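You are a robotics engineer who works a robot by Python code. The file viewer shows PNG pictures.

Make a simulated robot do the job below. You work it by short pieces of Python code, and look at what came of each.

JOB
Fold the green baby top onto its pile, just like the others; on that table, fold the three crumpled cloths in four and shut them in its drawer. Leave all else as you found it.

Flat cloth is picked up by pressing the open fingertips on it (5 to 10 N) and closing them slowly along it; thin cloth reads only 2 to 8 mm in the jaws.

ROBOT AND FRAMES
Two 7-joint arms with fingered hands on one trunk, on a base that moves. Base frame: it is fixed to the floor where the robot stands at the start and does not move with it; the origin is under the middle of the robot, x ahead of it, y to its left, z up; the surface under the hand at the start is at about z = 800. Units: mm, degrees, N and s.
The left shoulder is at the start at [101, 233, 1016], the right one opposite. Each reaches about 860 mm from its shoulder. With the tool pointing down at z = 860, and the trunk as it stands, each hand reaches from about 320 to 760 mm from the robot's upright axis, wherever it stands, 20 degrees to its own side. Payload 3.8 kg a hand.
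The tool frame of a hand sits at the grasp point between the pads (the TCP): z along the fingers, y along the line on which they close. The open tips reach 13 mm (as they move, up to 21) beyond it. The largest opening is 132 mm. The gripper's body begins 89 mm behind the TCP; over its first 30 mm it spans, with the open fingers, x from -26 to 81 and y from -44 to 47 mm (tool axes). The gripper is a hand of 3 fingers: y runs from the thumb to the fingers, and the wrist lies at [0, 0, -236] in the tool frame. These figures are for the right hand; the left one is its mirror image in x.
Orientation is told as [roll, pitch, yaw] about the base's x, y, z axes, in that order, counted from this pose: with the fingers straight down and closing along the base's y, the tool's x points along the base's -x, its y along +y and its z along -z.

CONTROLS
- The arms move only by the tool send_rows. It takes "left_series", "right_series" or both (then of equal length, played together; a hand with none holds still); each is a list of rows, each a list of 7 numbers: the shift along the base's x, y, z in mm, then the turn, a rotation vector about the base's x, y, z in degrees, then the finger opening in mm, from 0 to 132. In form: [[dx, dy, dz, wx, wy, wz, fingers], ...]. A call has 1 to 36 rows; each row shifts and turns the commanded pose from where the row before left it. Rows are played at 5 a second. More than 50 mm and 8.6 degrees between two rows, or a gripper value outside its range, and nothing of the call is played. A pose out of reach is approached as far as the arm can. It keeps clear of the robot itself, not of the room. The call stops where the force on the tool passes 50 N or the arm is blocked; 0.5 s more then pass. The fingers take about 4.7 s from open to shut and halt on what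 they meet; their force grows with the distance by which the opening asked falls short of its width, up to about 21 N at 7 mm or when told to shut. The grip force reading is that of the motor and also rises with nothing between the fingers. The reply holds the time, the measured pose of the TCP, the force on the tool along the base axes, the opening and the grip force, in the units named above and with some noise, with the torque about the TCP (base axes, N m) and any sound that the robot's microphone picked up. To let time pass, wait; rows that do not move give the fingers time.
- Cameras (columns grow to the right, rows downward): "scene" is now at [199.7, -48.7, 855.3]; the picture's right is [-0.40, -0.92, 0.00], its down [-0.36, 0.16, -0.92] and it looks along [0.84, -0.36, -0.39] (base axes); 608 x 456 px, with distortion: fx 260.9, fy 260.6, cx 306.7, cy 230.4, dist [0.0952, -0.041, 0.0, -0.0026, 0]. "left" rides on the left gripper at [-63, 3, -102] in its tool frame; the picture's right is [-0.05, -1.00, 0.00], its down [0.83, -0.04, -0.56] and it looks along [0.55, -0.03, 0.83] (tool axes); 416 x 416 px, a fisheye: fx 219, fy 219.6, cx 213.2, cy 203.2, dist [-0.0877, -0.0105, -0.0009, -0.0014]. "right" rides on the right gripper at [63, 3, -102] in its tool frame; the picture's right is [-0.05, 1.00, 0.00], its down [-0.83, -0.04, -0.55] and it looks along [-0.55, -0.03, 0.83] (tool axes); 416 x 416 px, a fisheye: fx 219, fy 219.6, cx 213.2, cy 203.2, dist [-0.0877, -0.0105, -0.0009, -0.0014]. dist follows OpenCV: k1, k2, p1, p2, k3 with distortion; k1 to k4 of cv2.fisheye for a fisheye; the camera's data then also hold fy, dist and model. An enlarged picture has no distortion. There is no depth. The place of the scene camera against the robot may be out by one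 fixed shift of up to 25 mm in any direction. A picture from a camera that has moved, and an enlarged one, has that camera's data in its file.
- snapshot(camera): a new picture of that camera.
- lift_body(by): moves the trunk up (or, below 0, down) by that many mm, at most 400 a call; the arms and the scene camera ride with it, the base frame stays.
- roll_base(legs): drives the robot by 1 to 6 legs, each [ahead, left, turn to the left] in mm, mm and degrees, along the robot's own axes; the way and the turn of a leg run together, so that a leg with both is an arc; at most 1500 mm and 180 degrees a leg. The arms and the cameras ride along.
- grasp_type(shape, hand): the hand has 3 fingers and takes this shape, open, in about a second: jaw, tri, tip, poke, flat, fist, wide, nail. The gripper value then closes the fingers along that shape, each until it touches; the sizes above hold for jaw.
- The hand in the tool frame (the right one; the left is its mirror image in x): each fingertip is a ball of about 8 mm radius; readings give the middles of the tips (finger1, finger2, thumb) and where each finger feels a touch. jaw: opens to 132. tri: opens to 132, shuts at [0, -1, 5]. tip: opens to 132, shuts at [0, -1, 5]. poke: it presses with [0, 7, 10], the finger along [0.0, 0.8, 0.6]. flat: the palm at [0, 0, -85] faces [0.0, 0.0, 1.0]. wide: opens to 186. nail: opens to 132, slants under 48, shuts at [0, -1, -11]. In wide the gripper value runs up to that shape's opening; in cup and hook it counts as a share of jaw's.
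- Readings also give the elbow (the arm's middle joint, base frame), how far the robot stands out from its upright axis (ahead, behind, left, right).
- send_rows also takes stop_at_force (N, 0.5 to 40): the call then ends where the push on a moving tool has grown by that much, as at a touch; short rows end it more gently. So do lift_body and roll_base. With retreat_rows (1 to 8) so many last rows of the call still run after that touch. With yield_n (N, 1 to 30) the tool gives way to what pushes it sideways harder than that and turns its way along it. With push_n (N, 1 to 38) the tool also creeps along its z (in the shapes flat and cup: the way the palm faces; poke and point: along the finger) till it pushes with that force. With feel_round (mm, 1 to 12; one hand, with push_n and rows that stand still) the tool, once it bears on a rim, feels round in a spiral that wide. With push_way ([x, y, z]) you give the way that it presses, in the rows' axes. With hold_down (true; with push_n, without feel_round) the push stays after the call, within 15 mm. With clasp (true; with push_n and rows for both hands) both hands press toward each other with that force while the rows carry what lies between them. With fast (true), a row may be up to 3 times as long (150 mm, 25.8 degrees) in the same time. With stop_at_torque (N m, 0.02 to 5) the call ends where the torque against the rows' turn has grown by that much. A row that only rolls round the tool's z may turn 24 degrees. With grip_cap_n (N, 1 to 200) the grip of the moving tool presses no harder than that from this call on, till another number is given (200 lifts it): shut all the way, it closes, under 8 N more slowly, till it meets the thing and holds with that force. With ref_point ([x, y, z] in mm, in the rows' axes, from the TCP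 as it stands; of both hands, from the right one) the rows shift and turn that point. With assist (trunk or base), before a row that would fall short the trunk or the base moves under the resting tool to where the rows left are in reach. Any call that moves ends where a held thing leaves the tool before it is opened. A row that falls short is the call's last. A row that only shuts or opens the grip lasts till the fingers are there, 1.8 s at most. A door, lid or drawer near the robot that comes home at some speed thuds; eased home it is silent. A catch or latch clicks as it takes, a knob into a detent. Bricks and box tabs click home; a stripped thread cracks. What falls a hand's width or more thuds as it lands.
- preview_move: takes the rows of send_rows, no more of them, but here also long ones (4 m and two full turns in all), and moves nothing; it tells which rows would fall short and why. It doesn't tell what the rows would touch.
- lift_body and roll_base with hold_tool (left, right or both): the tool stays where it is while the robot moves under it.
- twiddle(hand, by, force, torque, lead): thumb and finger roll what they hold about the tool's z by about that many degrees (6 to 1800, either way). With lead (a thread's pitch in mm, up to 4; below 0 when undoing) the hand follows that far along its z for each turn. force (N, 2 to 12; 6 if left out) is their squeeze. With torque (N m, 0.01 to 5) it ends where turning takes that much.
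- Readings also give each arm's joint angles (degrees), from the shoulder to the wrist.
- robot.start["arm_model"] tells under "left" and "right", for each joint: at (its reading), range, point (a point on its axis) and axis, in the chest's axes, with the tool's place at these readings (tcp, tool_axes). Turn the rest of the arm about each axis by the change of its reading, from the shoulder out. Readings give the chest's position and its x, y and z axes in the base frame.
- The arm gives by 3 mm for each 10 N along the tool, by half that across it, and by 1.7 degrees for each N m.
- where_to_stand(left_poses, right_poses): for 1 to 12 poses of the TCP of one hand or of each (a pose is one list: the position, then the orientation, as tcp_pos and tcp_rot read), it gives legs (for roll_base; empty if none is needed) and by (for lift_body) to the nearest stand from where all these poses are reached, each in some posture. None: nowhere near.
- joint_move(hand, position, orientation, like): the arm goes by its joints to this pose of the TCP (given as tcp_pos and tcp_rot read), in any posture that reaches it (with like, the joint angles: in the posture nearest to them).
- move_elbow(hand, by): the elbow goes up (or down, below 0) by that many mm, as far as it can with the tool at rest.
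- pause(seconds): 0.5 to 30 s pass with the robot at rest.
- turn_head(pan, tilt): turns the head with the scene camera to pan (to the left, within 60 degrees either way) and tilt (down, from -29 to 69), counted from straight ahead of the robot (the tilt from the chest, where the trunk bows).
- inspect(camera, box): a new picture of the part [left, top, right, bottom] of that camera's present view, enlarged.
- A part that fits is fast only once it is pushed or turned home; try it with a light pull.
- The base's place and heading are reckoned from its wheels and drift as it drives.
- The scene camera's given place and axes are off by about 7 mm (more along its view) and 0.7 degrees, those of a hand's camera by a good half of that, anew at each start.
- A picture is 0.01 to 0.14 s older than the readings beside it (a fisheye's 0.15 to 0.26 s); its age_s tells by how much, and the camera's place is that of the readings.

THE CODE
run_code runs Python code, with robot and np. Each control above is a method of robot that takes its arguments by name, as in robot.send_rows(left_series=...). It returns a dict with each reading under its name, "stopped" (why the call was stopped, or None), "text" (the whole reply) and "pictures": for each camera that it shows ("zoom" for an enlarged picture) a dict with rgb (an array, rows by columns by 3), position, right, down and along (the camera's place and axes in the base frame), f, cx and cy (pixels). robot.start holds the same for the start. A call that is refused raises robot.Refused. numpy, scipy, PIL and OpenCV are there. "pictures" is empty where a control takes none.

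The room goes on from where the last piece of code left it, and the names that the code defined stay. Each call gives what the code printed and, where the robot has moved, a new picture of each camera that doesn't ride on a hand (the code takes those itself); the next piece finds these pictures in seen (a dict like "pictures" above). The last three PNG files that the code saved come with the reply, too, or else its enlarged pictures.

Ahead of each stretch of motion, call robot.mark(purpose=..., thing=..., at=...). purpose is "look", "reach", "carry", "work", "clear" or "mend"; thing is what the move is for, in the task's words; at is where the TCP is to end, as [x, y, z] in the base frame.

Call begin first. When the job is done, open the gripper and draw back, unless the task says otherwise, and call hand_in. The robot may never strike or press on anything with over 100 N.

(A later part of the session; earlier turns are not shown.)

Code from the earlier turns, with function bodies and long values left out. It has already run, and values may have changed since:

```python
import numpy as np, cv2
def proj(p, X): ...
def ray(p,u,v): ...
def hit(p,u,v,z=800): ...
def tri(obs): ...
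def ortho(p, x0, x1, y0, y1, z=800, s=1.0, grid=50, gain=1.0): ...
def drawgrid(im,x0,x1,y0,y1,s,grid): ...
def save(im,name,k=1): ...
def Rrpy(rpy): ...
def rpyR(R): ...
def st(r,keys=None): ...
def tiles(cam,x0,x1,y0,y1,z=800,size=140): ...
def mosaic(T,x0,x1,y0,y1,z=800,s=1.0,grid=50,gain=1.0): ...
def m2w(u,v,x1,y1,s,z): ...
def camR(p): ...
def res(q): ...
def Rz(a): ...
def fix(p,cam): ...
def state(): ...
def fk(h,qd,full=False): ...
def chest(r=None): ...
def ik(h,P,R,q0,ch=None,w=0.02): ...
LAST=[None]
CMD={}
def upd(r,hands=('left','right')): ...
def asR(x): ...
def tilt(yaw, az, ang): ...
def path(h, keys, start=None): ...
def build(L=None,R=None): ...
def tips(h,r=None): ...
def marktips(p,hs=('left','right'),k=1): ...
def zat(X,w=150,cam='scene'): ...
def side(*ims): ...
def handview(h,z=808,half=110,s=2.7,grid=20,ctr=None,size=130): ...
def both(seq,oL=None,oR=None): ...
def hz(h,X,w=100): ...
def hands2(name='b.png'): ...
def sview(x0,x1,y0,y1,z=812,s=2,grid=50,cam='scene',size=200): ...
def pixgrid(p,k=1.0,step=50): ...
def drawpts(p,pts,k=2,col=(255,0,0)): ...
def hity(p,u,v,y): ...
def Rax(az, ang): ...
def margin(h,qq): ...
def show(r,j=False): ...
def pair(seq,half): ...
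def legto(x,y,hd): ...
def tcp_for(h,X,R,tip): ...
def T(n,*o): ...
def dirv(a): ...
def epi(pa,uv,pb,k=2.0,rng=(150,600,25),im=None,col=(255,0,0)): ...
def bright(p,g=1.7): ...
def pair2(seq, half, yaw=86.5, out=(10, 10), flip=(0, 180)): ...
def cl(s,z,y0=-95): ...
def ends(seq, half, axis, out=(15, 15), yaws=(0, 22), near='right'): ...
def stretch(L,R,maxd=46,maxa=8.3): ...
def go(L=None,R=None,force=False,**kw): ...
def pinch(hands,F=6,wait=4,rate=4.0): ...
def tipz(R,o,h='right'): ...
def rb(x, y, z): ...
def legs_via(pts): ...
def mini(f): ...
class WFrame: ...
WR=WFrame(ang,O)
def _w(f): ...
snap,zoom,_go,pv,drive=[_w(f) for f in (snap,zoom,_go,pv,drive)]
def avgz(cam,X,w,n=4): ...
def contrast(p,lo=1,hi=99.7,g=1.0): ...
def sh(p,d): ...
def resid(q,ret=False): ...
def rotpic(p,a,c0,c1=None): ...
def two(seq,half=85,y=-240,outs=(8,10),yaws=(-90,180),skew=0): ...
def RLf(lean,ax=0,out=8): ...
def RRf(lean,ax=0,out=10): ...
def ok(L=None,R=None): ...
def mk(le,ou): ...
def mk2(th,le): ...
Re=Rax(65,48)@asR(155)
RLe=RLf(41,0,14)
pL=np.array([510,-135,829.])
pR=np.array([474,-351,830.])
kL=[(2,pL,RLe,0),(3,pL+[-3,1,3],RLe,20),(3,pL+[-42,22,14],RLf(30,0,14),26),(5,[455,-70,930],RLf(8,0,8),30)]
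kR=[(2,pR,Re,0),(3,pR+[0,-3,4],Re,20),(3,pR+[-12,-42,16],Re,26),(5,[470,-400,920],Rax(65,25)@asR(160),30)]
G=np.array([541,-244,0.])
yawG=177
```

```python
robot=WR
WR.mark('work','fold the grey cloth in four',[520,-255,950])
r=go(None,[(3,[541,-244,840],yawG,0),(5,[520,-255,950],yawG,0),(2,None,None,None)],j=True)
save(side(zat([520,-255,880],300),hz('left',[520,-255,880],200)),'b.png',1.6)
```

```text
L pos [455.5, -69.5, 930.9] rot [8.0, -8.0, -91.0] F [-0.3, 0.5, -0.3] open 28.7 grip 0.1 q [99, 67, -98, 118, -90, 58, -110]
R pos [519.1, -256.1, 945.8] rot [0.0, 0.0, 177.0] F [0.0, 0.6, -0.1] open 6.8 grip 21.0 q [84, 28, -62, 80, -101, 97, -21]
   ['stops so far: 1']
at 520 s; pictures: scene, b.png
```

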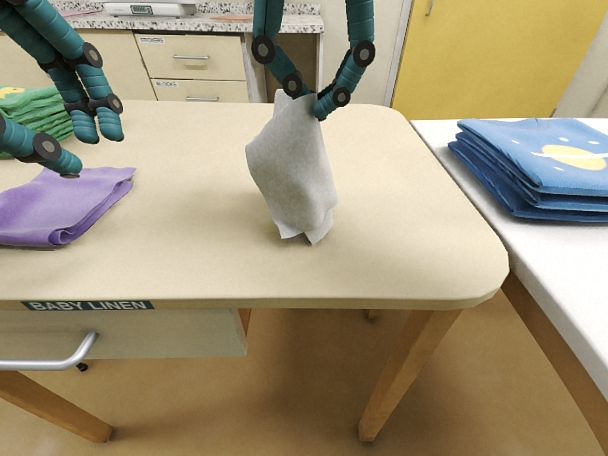

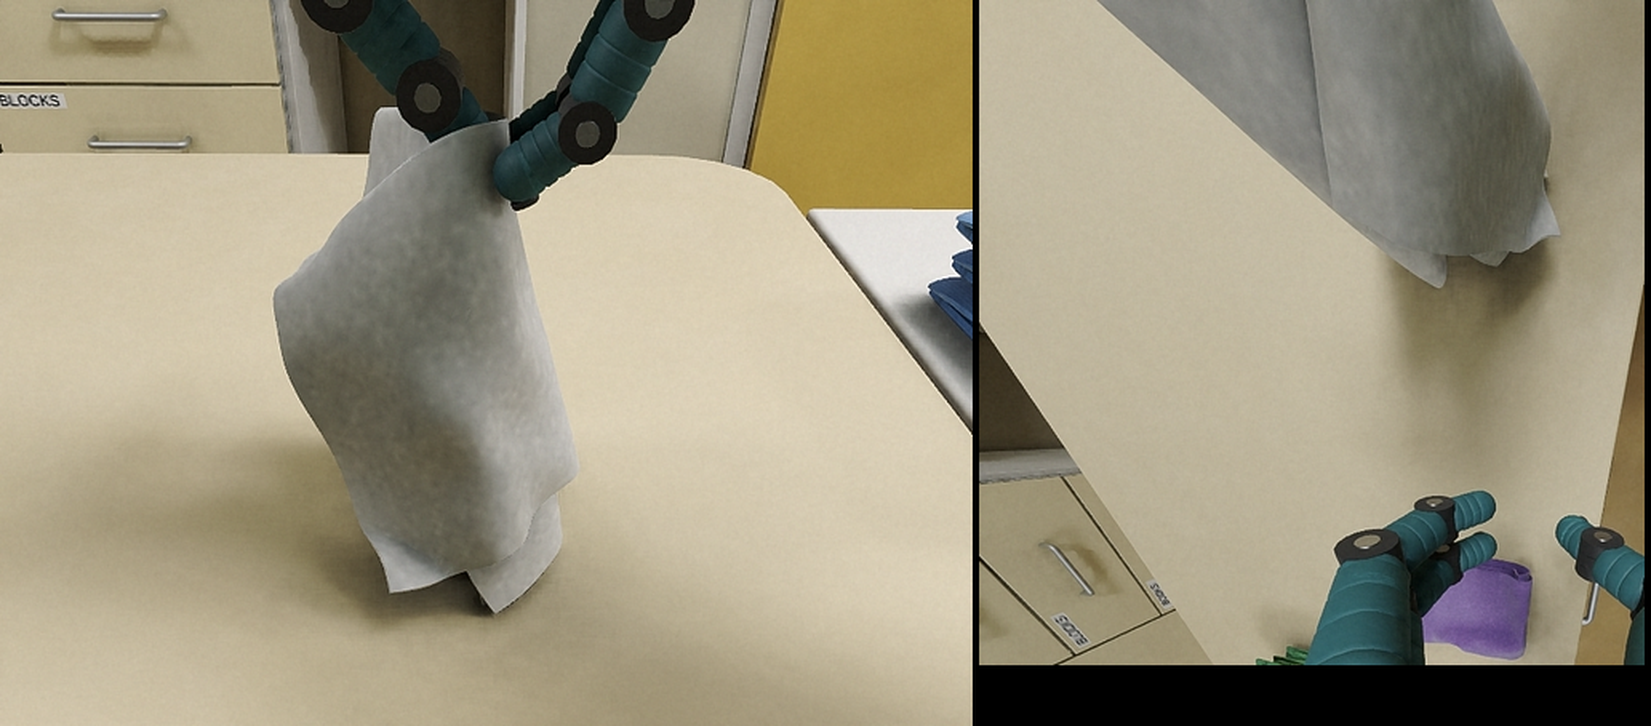

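```python
robot=WR
save(side(contrast(avgz('right',[520,-250,900],240,3),0.5,99.9),contrast(snap('left'))),'a.png',2)
```

```text
at 520 s; pictures: a.png
```

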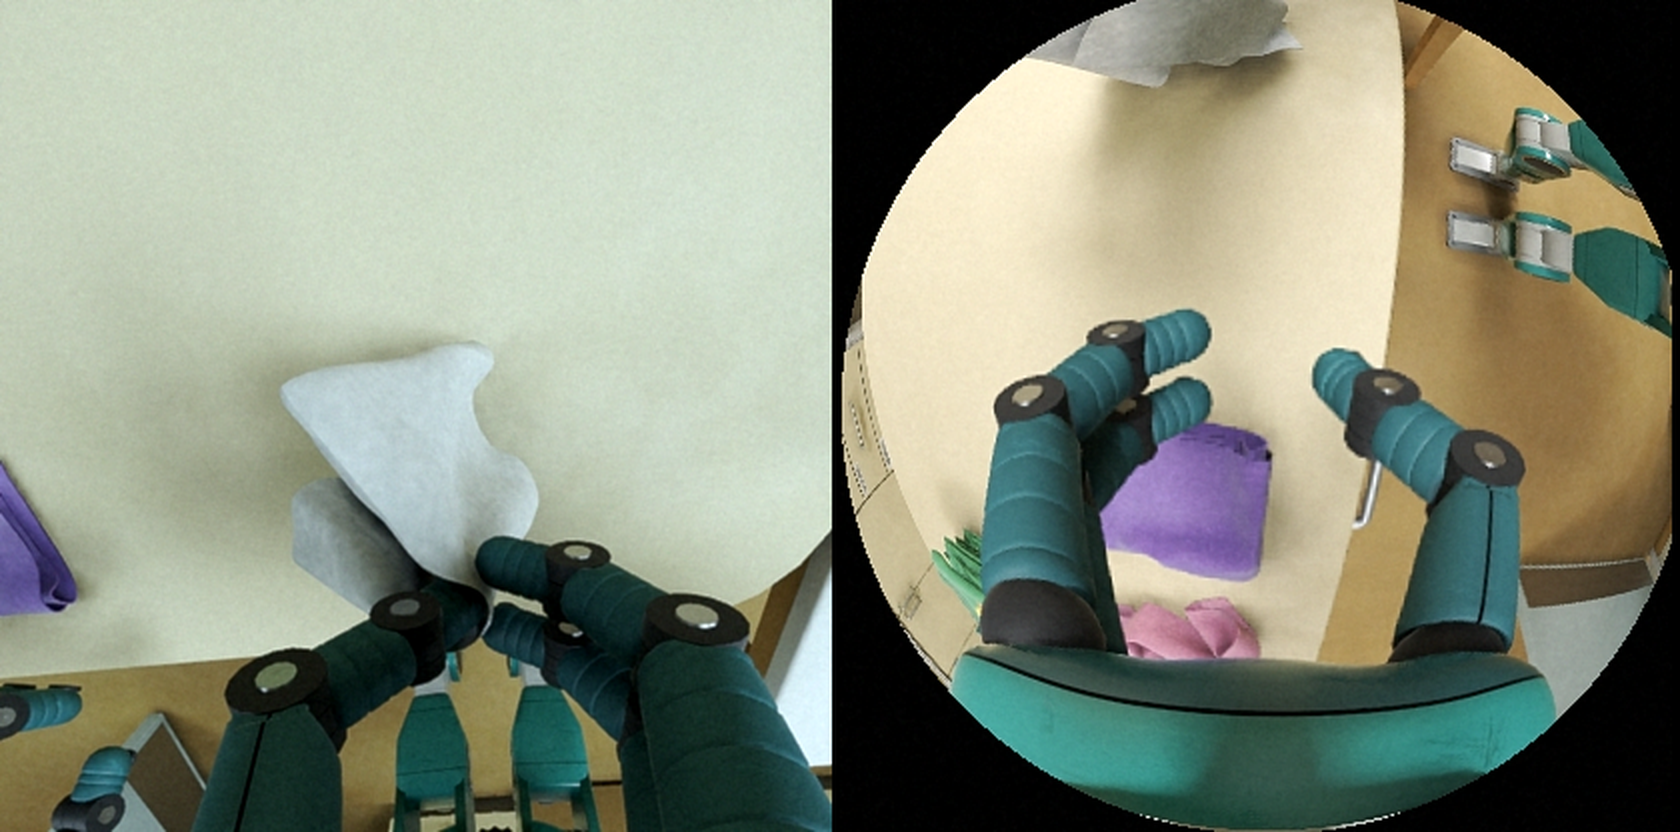

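```python
robot=WR
kR=[(6,[430,-320,972],220,0),(6,[358,-355,960],270,0),(4,[355,-358,880],270,0),(4,[410,-360,862],270,0),(4,[480,-368,845],270,0),(4,[560,-382,834],Rax(180,8)@asR(270),0),(2,None,None,None)]
print(ok(None,kR))
WR.mark('carry','grey cloth folded in four, to the table',[560,-382,834])
r=go(None,kR,j=True)
save(zat([500,-380,815],220)['rgb'],'b.png',1.8); save(handview('right',z=810,half=130,s=2.8,ctr=np.array([510,-380,0])),'a.png')
```

```text
(True, 'every row is in reach')
L pos [455.4, -69.5, 930.7] rot [8.0, -8.0, -91.0] F [-0.5, 0.6, -0.6] open 28.7 grip 0.1 q [99, 67, -98, 118, -90, 58, -110]
R pos [561.2, -381.6, 833.9] rot [-7.0, -0.0, -90.0] F [0.2, 0.2, 0.1] open 6.7 grip 21.3 q [76, 35, -69, 63, -97, 88, -137]
   ['stops so far: 1']
at 527 s; pictures: scene, b.png, a.png
```

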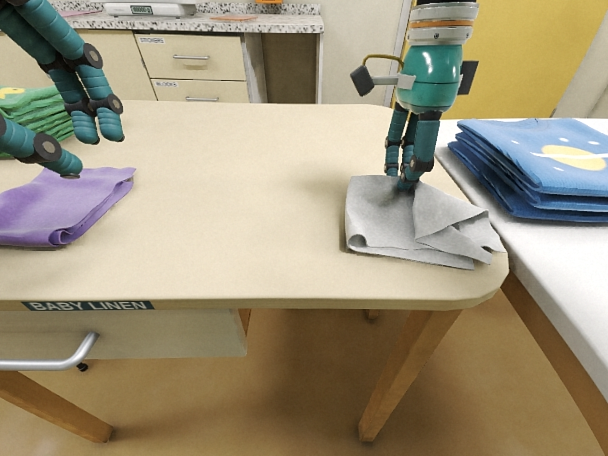

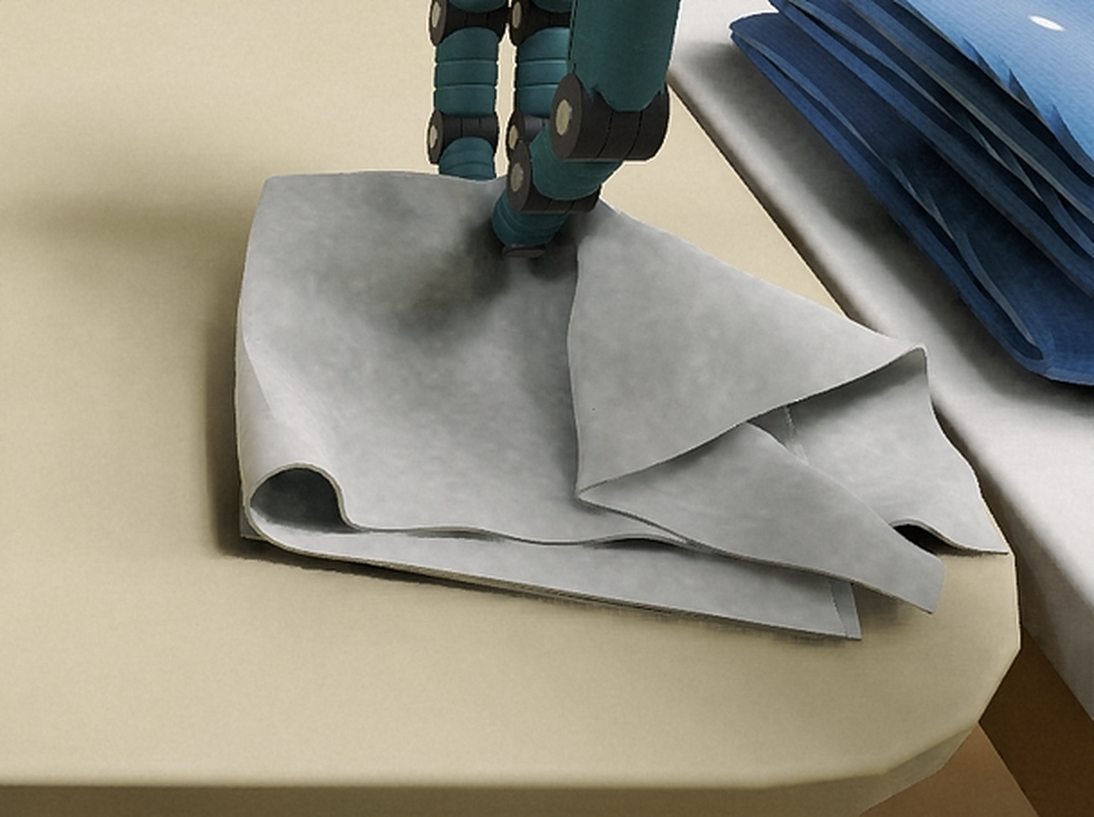

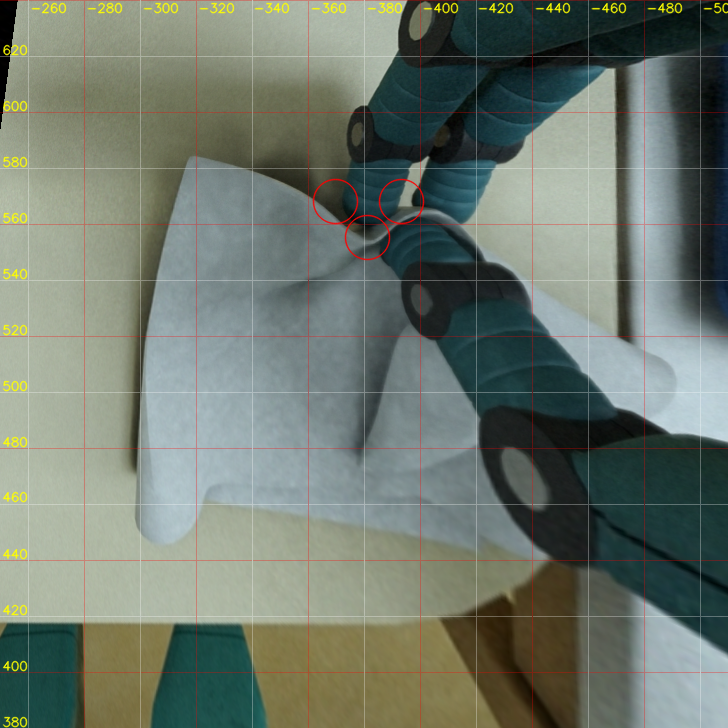

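```python
robot=WR
X0=[490,-440,820]
S8=contrast(avgz('scene',X0,130,3),0.2,99.9); R8=contrast(avgz('right',X0,130,4),0.5,99.9); L8=contrast(avgz('left',[490,-400,820],80,3),0.5,99.9)
save(pixgrid(S8,1.8),'a.png'); save(side(pixgrid(R8,2),pixgrid(L8,2)),'b.png')
```

```text
at 527 s; pictures: a.png, b.png
```

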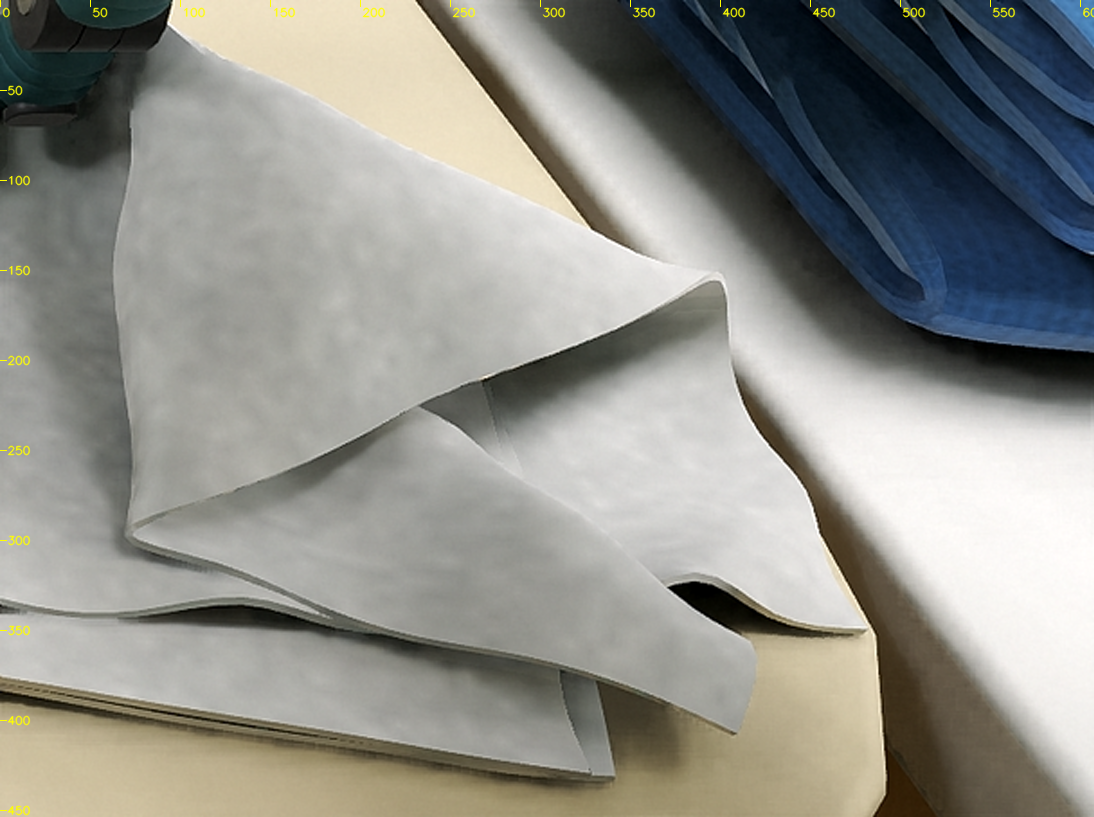

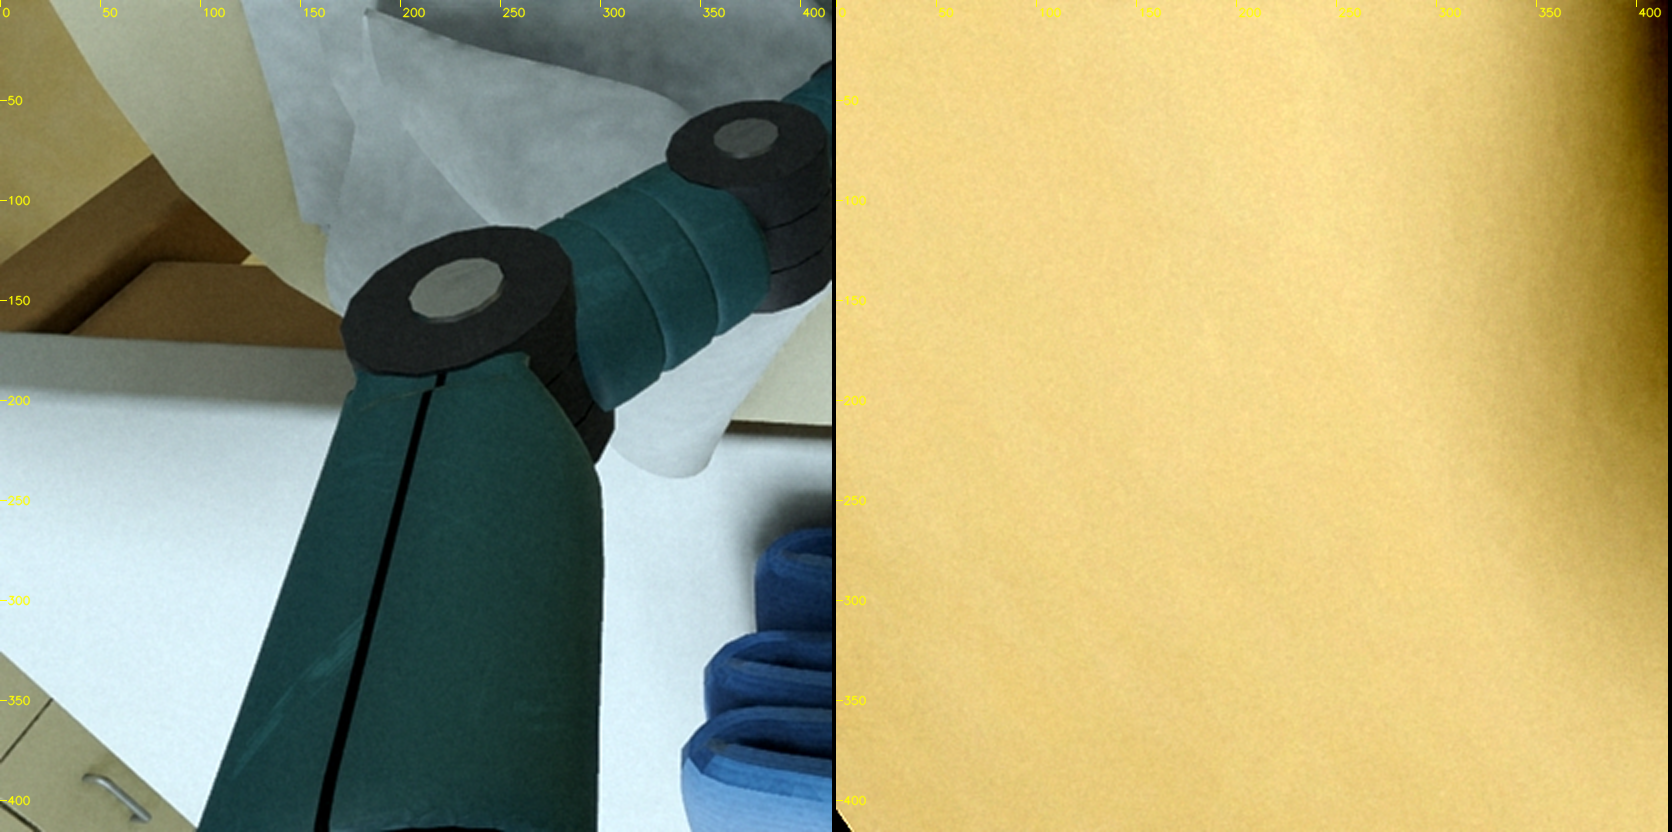

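```python
robot=WR
R8s=sh(R8,np.array([5.4,1.9,2.7]))
a=T('pleat tip',(S8,71,297),(R8s,184,5)); b=T('ridge end',(S8,399,153),(R8s,340,238)); T('inner corner',(S8,340,432),(R8s,150,110))
c1=hit(S8,408,408,810); c2=hit(S8,480,350,804); d=hit(S8,230,226,818)
print(c1,c2,d,hit(S8,182,342,810))
print(np.linalg.norm(c1-a),np.linalg.norm(a-b),np.linalg.norm(b-c2))
S9=contrast(avgz('scene',[470,-405,815],60,4),0.2,99.9); save(S9['rgb'],'a.png',2)
```

```text
pleat tip [ 476.6 -378.2  808.6] [0.1, 0.1]
ridge end [ 516.9 -473.3  824. ] [0.0, 0.0]
inner corner [ 437.4 -428.9  803.3] [1.0, 1.0]
[ 439.46468915 -443.54531349  810.        ] [ 463.6844836  -475.88242544  804.        ] [ 493.4916782  -421.31618347  818.        ] [ 459.82617546 -399.5674634   810.        ]
75.15871219121067 104.43172580005375 56.955595662619984
at 527 s; pictures: a.png
```

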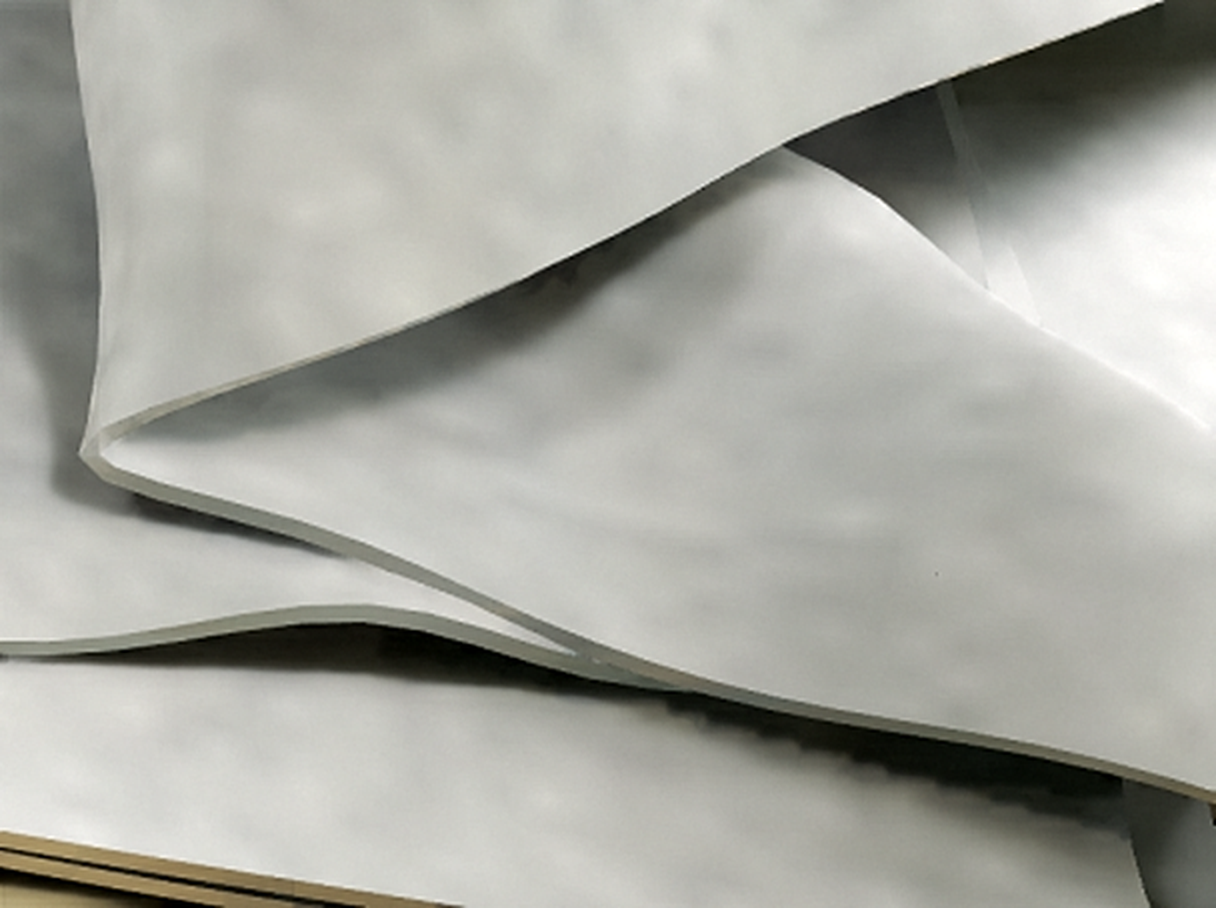

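```python
robot=WR
c3=np.array([510,-290,1000.])
RLw=Rax(-50,35)@asR(130)
print(ik('left',np.array([430,-150,1010.]),RLw,[85,50,-70,95,-90,85,100]))
kR=[(4,[545,-378,900],Rax(180,3)@asR(266),0),(4,[525,-350,985],240,0),(10,c3,170,0),(2,None,None,None)]
kL=[(8,[450,-75,985],Rax(-50,8)@asR(-20),34),(10,[440,-110,1010],Rax(-50,20)@asR(60),40),(2,None,None,None)]
WR.mark('mend','pleat in the folded grey cloth',c3)
r=go(kL,kR,j=True)
S8=contrast(avgz('scene',c3-[0,0,50],380,2),0.2,99.9); R8=contrast(avgz('right',c3-[0,0,50],240,3),0.5,99.9); L8=contrast(avgz('left',c3-[0,0,50],170,3),0.5,99.9)
save(pixgrid(S8,1.8),'a.png'); save(side(pixgrid(R8,2),pixgrid(L8,2)),'b.png')
```

```text
(array([  70.40789132,   67.48863415,  -55.10008023,  134.54707159,
       -108.37973159,   64.92744309,  124.7001244 ]), 0.011929292952124684, array([ 267.90572883,  242.47687061, 1179.27518859]))
L pos [439.4, -110.0, 1013.0] rot [-19.0, 7.0, 59.0] F [-0.6, 0.2, -0.5] open 37.8 grip 0.0 q [111, 72, -98, 126, -85, 53, 46]
R pos [509.3, -290.1, 999.2] rot [-0.0, 0.0, 170.0] F [0.2, 0.1, -0.2] open 6.5 grip 20.9 q [88, 37, -62, 88, -93, 98, -12]
   ['stops so far: 1']
at 532 s; pictures: scene, a.png, b.png
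```

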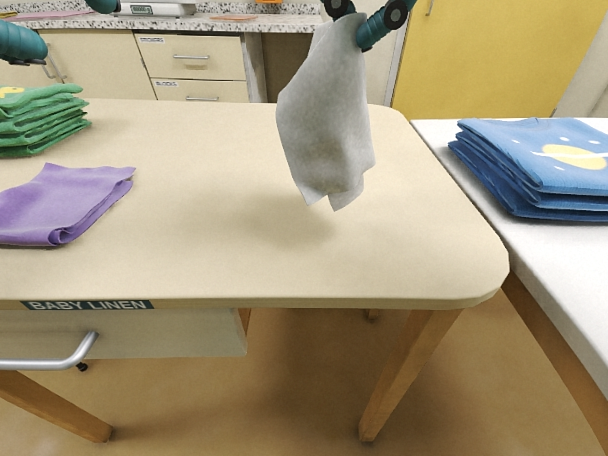

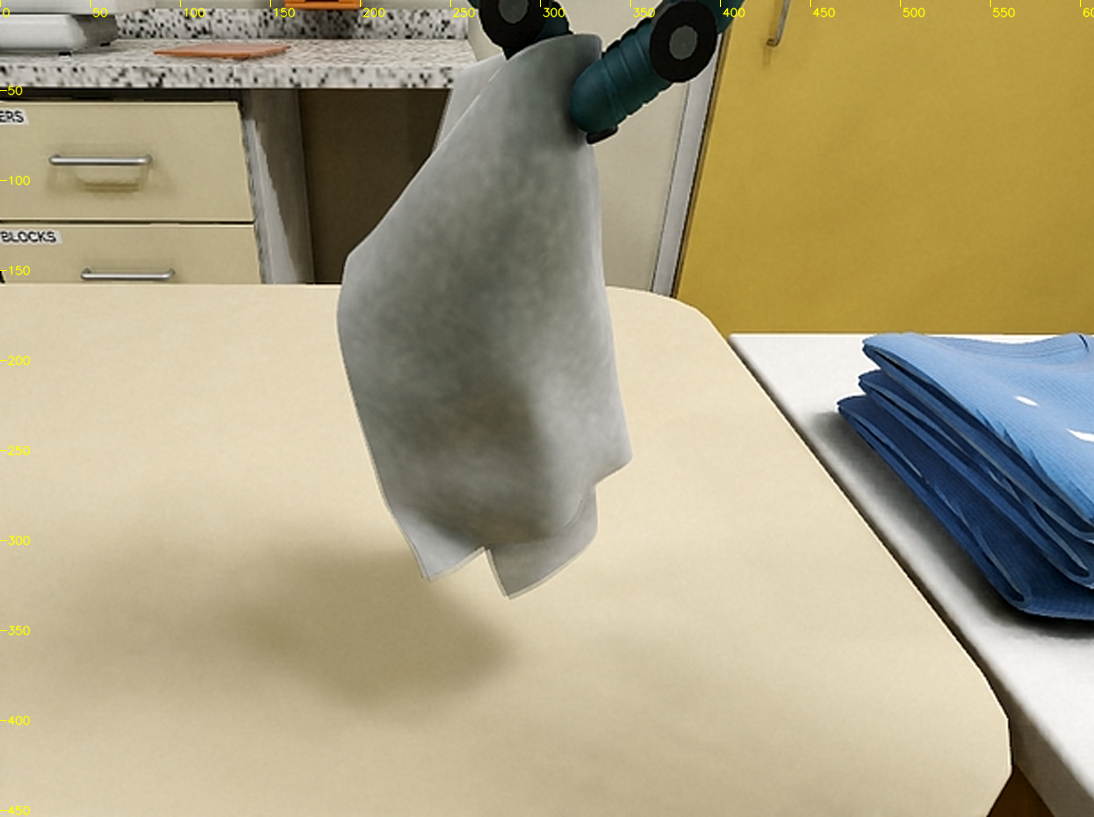

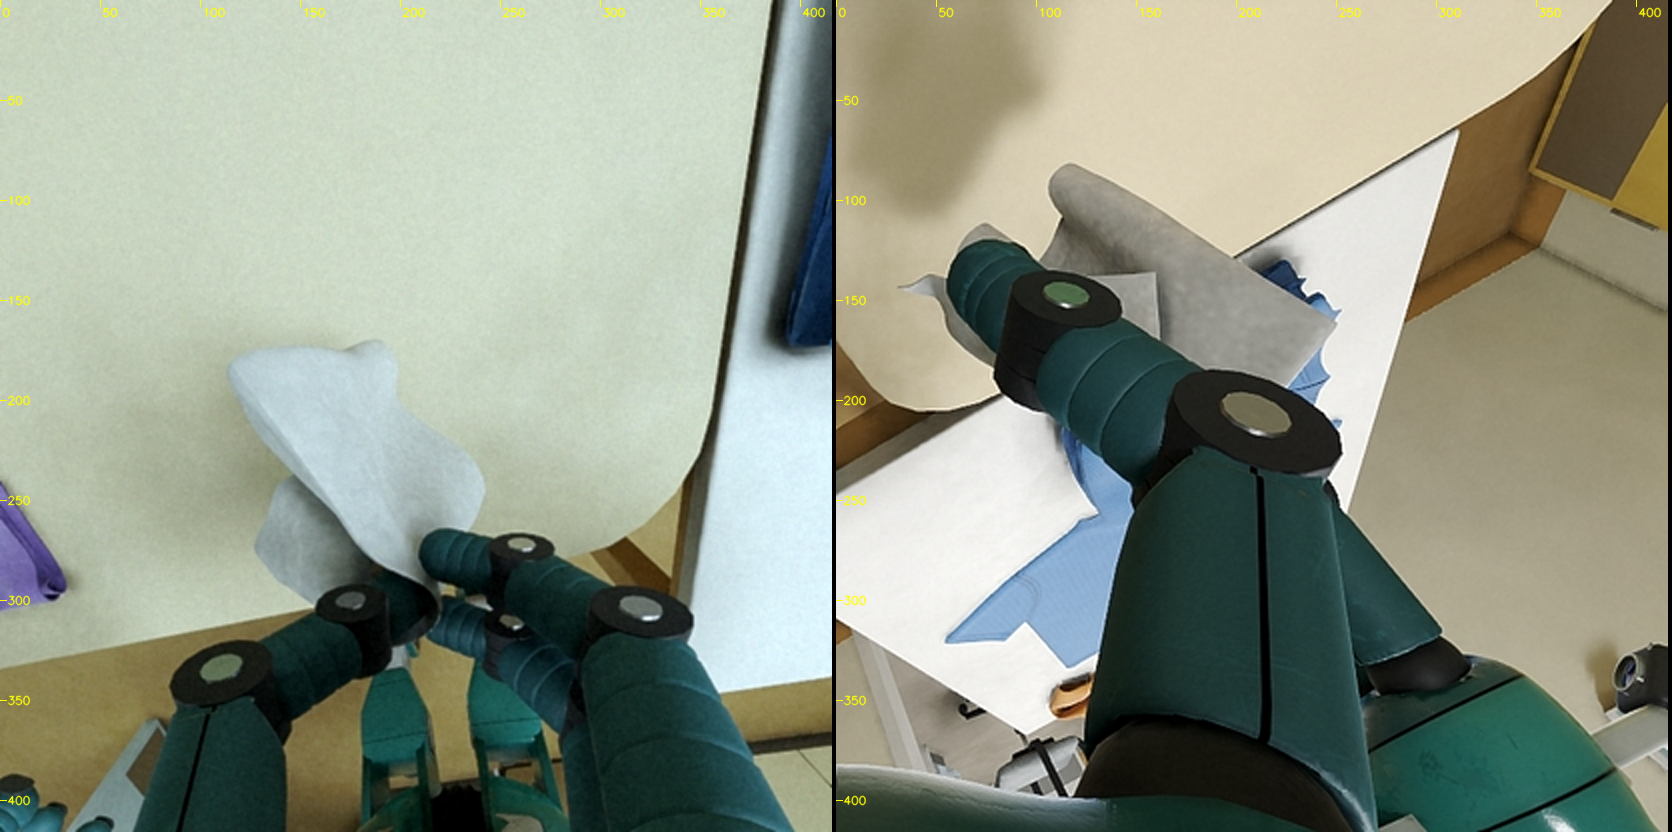

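```python
robot=WR
R8s=sh(R8,np.array([5.4,1.9,2.7]))
im=epi(L8,(160,137),S8,k=1.8,rng=(200,400,10)); im2=epi(L8,(160,137),R8s,k=2,rng=(200,400,10))
im2=epi(S8,(192,146),R8s,k=2,rng=(200,400,10),im=im2,col=(0,0,255))
save(side(im[:,200:800],im2),'a.png')
T('w',(L8,160,137),(R8s,145,238)); T('w',(L8,160,137),(S8,192,146)); T('w',(R8s,128,272),(S8,190,160))
T('crease top',(L8,250,161),(S8,256,40)); T('crease top',(L8,250,161),(R8s,115,185))
```

```text
w [ 541.3 -247.8  946.3] [1.4, 1.4]
w [ 530.4 -226.9  954.2] [6.3, 6.3]
w [ 519.2 -222.6  944.2] [0.6, 0.6]
crease top [ 575.6 -261.2  994.8] [0.8, 0.8]
crease top [ 576.7 -260.5  994.3] [1.2, 1.2]
at 532 s; pictures: a.png
```

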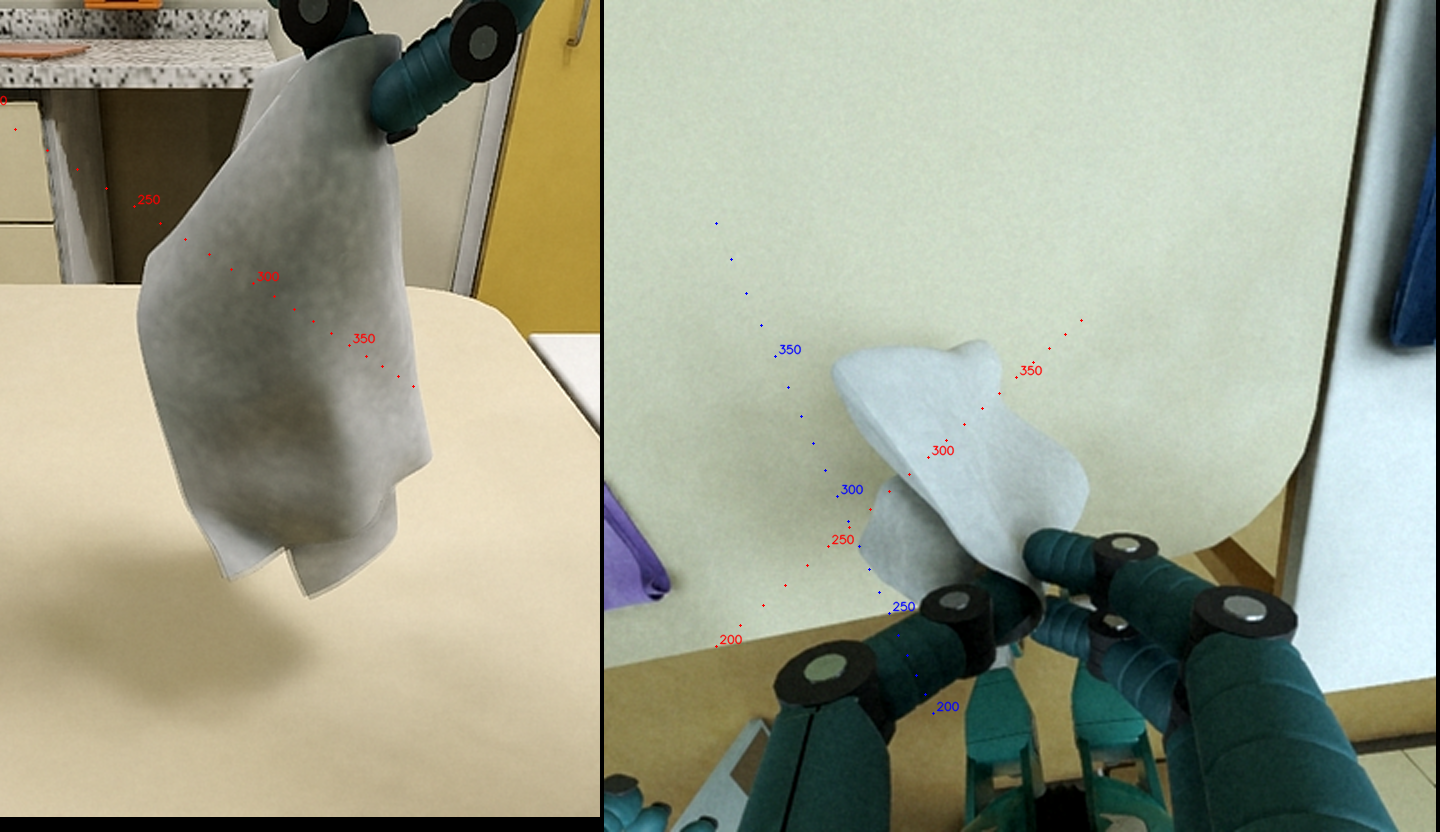

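```python
robot=WR
RLw=Rax(-65,46)@asR(90); Gw=np.array([519,-234,942.]); zt=RLw[:,2]
print(ik('left',Gw,RLw,LAST[0]['left_joint angles']))
r=go([(8,Gw-55*zt,RLw,52),(1,None,None,None)],None,j=True)
S8=contrast(avgz('scene',Gw+[0,0,10],300,2),0.2,99.9); L8=contrast(avgz('left',Gw,170,3),0.5,99.9)
tp=tips('left')+(Gw-np.array(LAST[0]['left_tcp_pos']))
save(side(drawpts(S8,tp,1.6),drawpts(L8,tp,1.75)),'a.png')
```

```text
(array([  86.50724864,   55.86154961,  -88.6953284 ,  108.55676306,
       -102.96372564,   26.02029129,   77.44590091]), 0.01945474293402267, array([ 326.250226  ,  176.38721184, 1201.87468499]))
L pos [502.6, -198.1, 981.0] rot [-24.0, 41.0, 81.0] F [-1.2, 0.1, -0.8] open 49.8 grip 0.1 q [95, 65, -95, 115, -92, 23, 71]
R pos [509.1, -290.3, 999.3] rot [-0.0, 0.0, 170.0] F [0.4, 0.2, -0.1] open 6.5 grip 21.1 q [88, 37, -62, 88, -93, 99, -12]
   ['stops so far: 1']
at 535 s; pictures: scene, a.png
```

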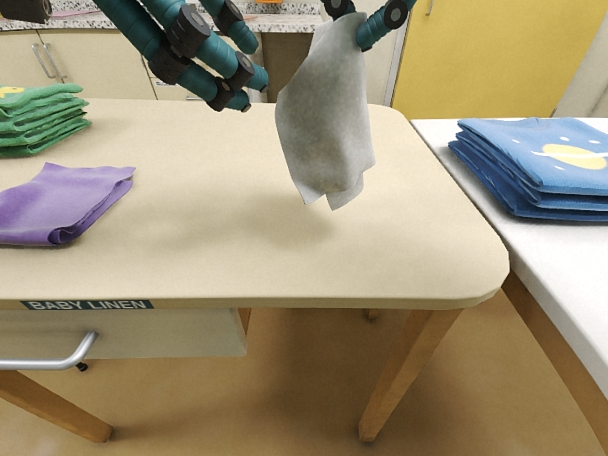

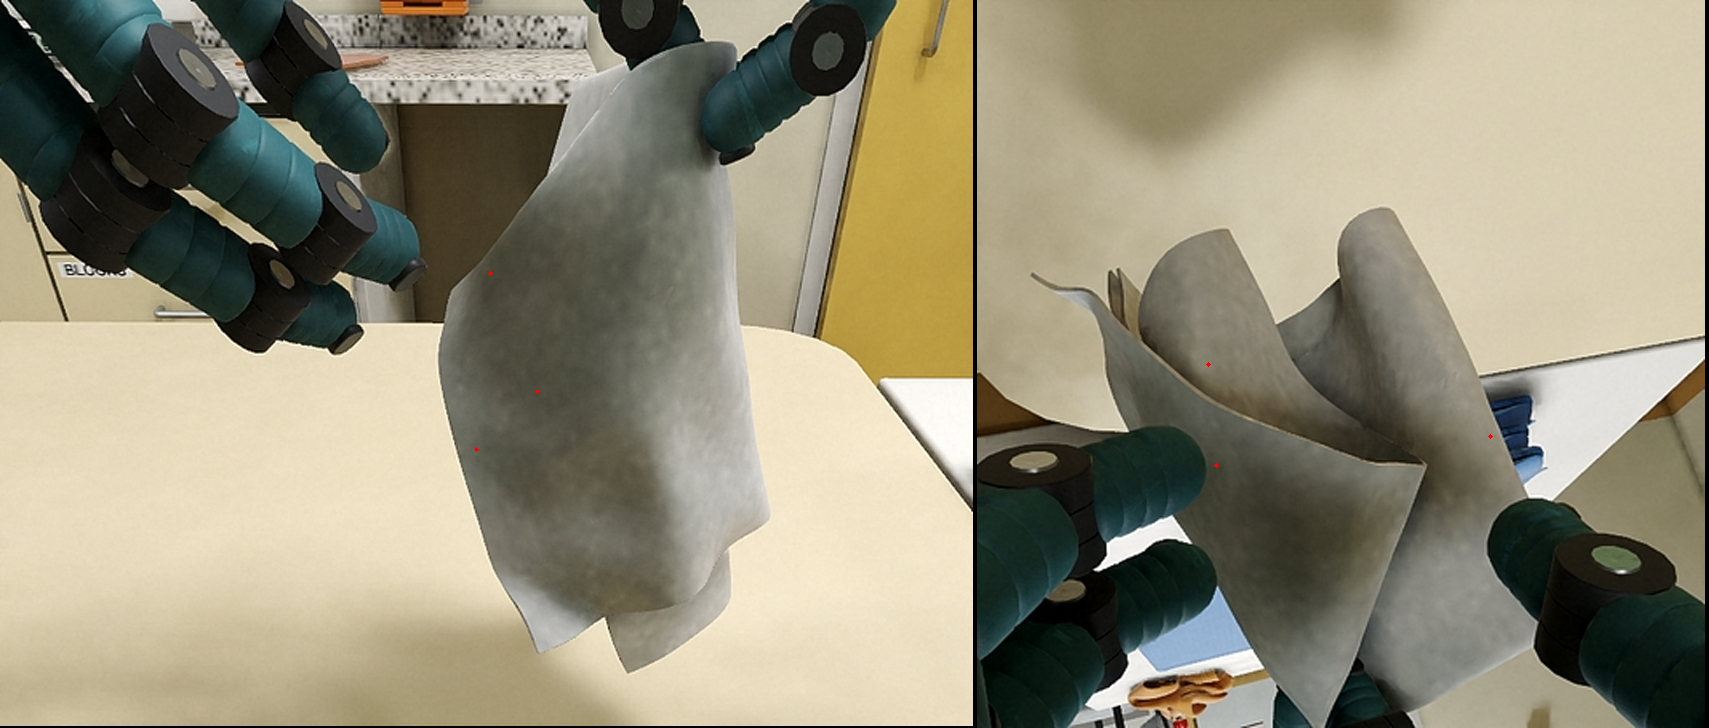

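```python
robot=WR
print(LAST[0]['clock'],LAST[0]['left_tcp_pos'],CMD['left'][0],CMD['right'][2])
RLw=Rax(-56,48)@asR(90); Gw=np.array([519,-232,938.])
WR.mark('mend','open end of the grey fold',Gw)
r=go([(6,Gw,RLw,56),(1,None,None,None)],None,j=True)
S8=contrast(avgz('scene',Gw+[0,0,10],300,2),0.2,99.9); L8=contrast(avgz('left',Gw,190,3),0.5,99.9); R8=contrast(avgz('right',Gw,160,3),0.5,99.9)
save(side(S8,L8,R8),'a.png',1.35)
```

```text
534.7 [502.6, -198.1, 981.0] [ 502.6 -198.1  981. ] 0.0
L pos [519.3, -231.7, 937.7] rot [-32.0, 38.0, 79.0] F [-0.9, -0.0, -1.0] open 54.7 grip 0.1 q [84, 56, -89, 114, -130, 29, 99]
R pos [508.9, -290.0, 999.3] rot [-0.0, 0.0, 170.0] F [0.3, 0.2, -0.1] open 6.5 grip 20.9 q [88, 37, -62, 88, -93, 98, -12]
   ['stops so far: 1']
at 537 s; pictures: scene, a.png
```

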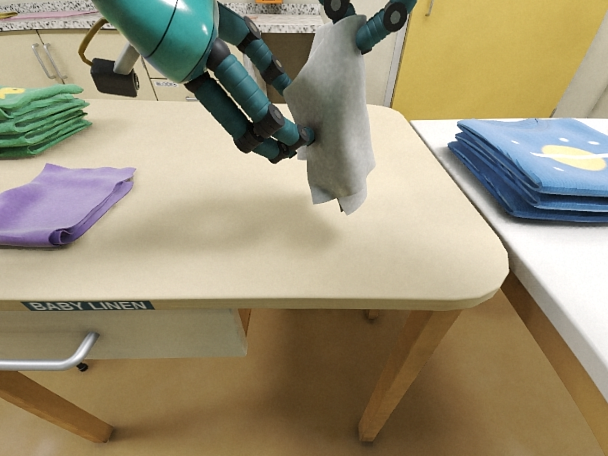

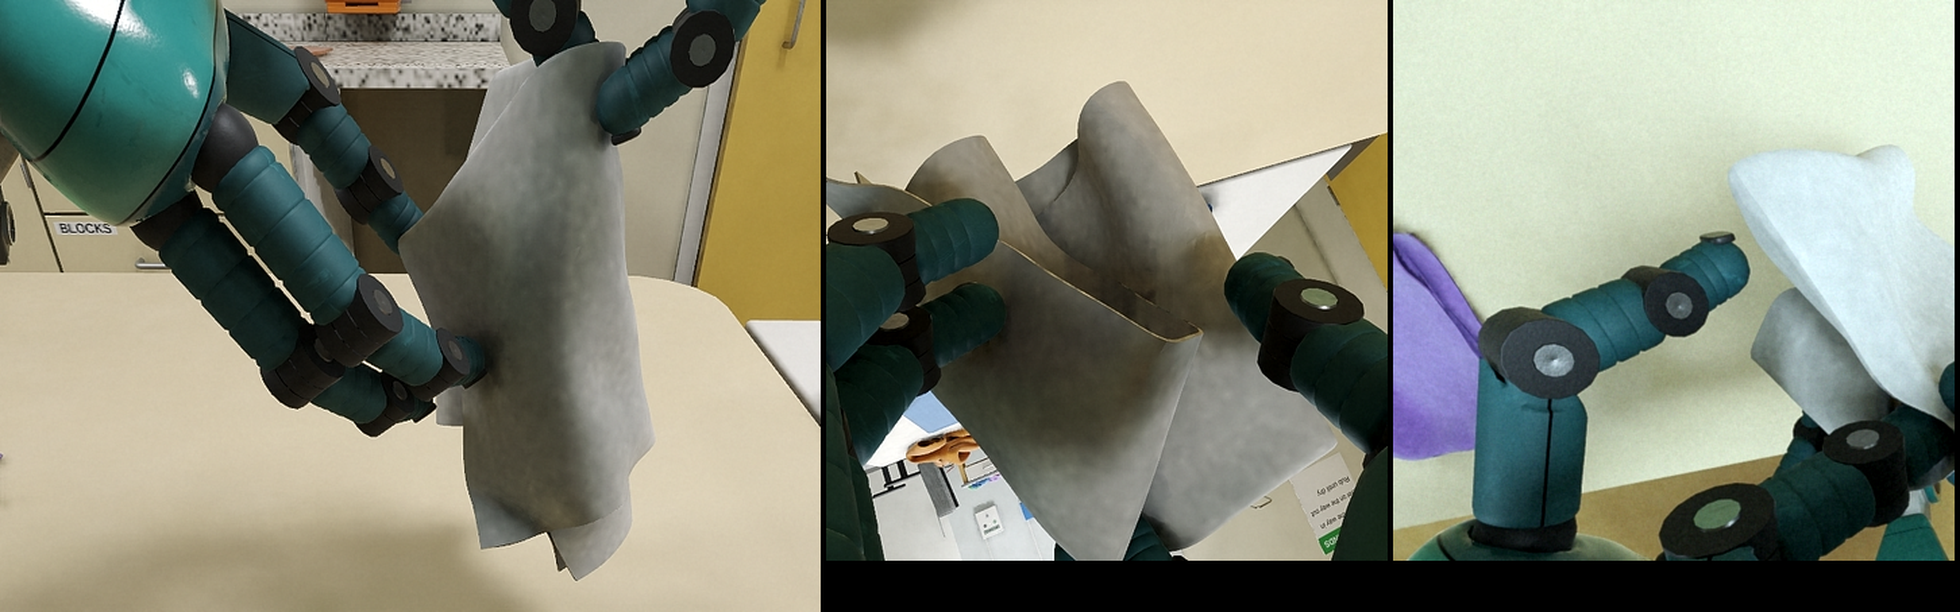

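```python
robot=WR
print(LAST[0]['clock'],CMD['left'][0])
RLh=Rax(-78,78)@asR(98); Gh=np.array([508,-236,922.]); zt=RLh[:,2]
print(ik('left',Gh,RLh,LAST[0]['left_joint angles']))
WR.mark('mend','open end of the grey fold',Gh)
r=go([(3,[510,-200,945],None,46),(5,Gh-50*zt,RLh,24),(2,None,None,None)],None,j=True)
S8=contrast(avgz('scene',Gh+[0,0,10],300,2),0.2,99.9); L8=contrast(avgz('left',Gh,150,3),0.5,99.9); R8=contrast(avgz('right',Gh,160,3),0.5,99.9)
save(side(pixgrid(S8,1.6),pixgrid(L8,1.9)),'a.png')
```

```text
536.4 [ 519.3 -231.7  937.7]
(array([  76.57620096,   53.7550568 , -100.33707452,   94.53270827,
       -138.64046085,  -28.32622418,  117.55320069]), 0.017835535977881345, array([ 315.70899078,  183.92954355, 1147.24119967]))
L pos [497.2, -188.1, 932.5] rot [-19.0, 78.0, 82.0] F [-1.5, -0.4, -1.0] open 23.9 grip 0.0 q [90, 57, -122, 98, -122, -42, 106]
R pos [509.0, -290.2, 999.5] rot [-0.0, 0.0, 170.0] F [0.4, 0.0, -0.3] open 6.5 grip 21.2 q [88, 37, -62, 88, -93, 99, -12]
   ['stops so far: 1']
at 540 s; pictures: scene, a.png
```

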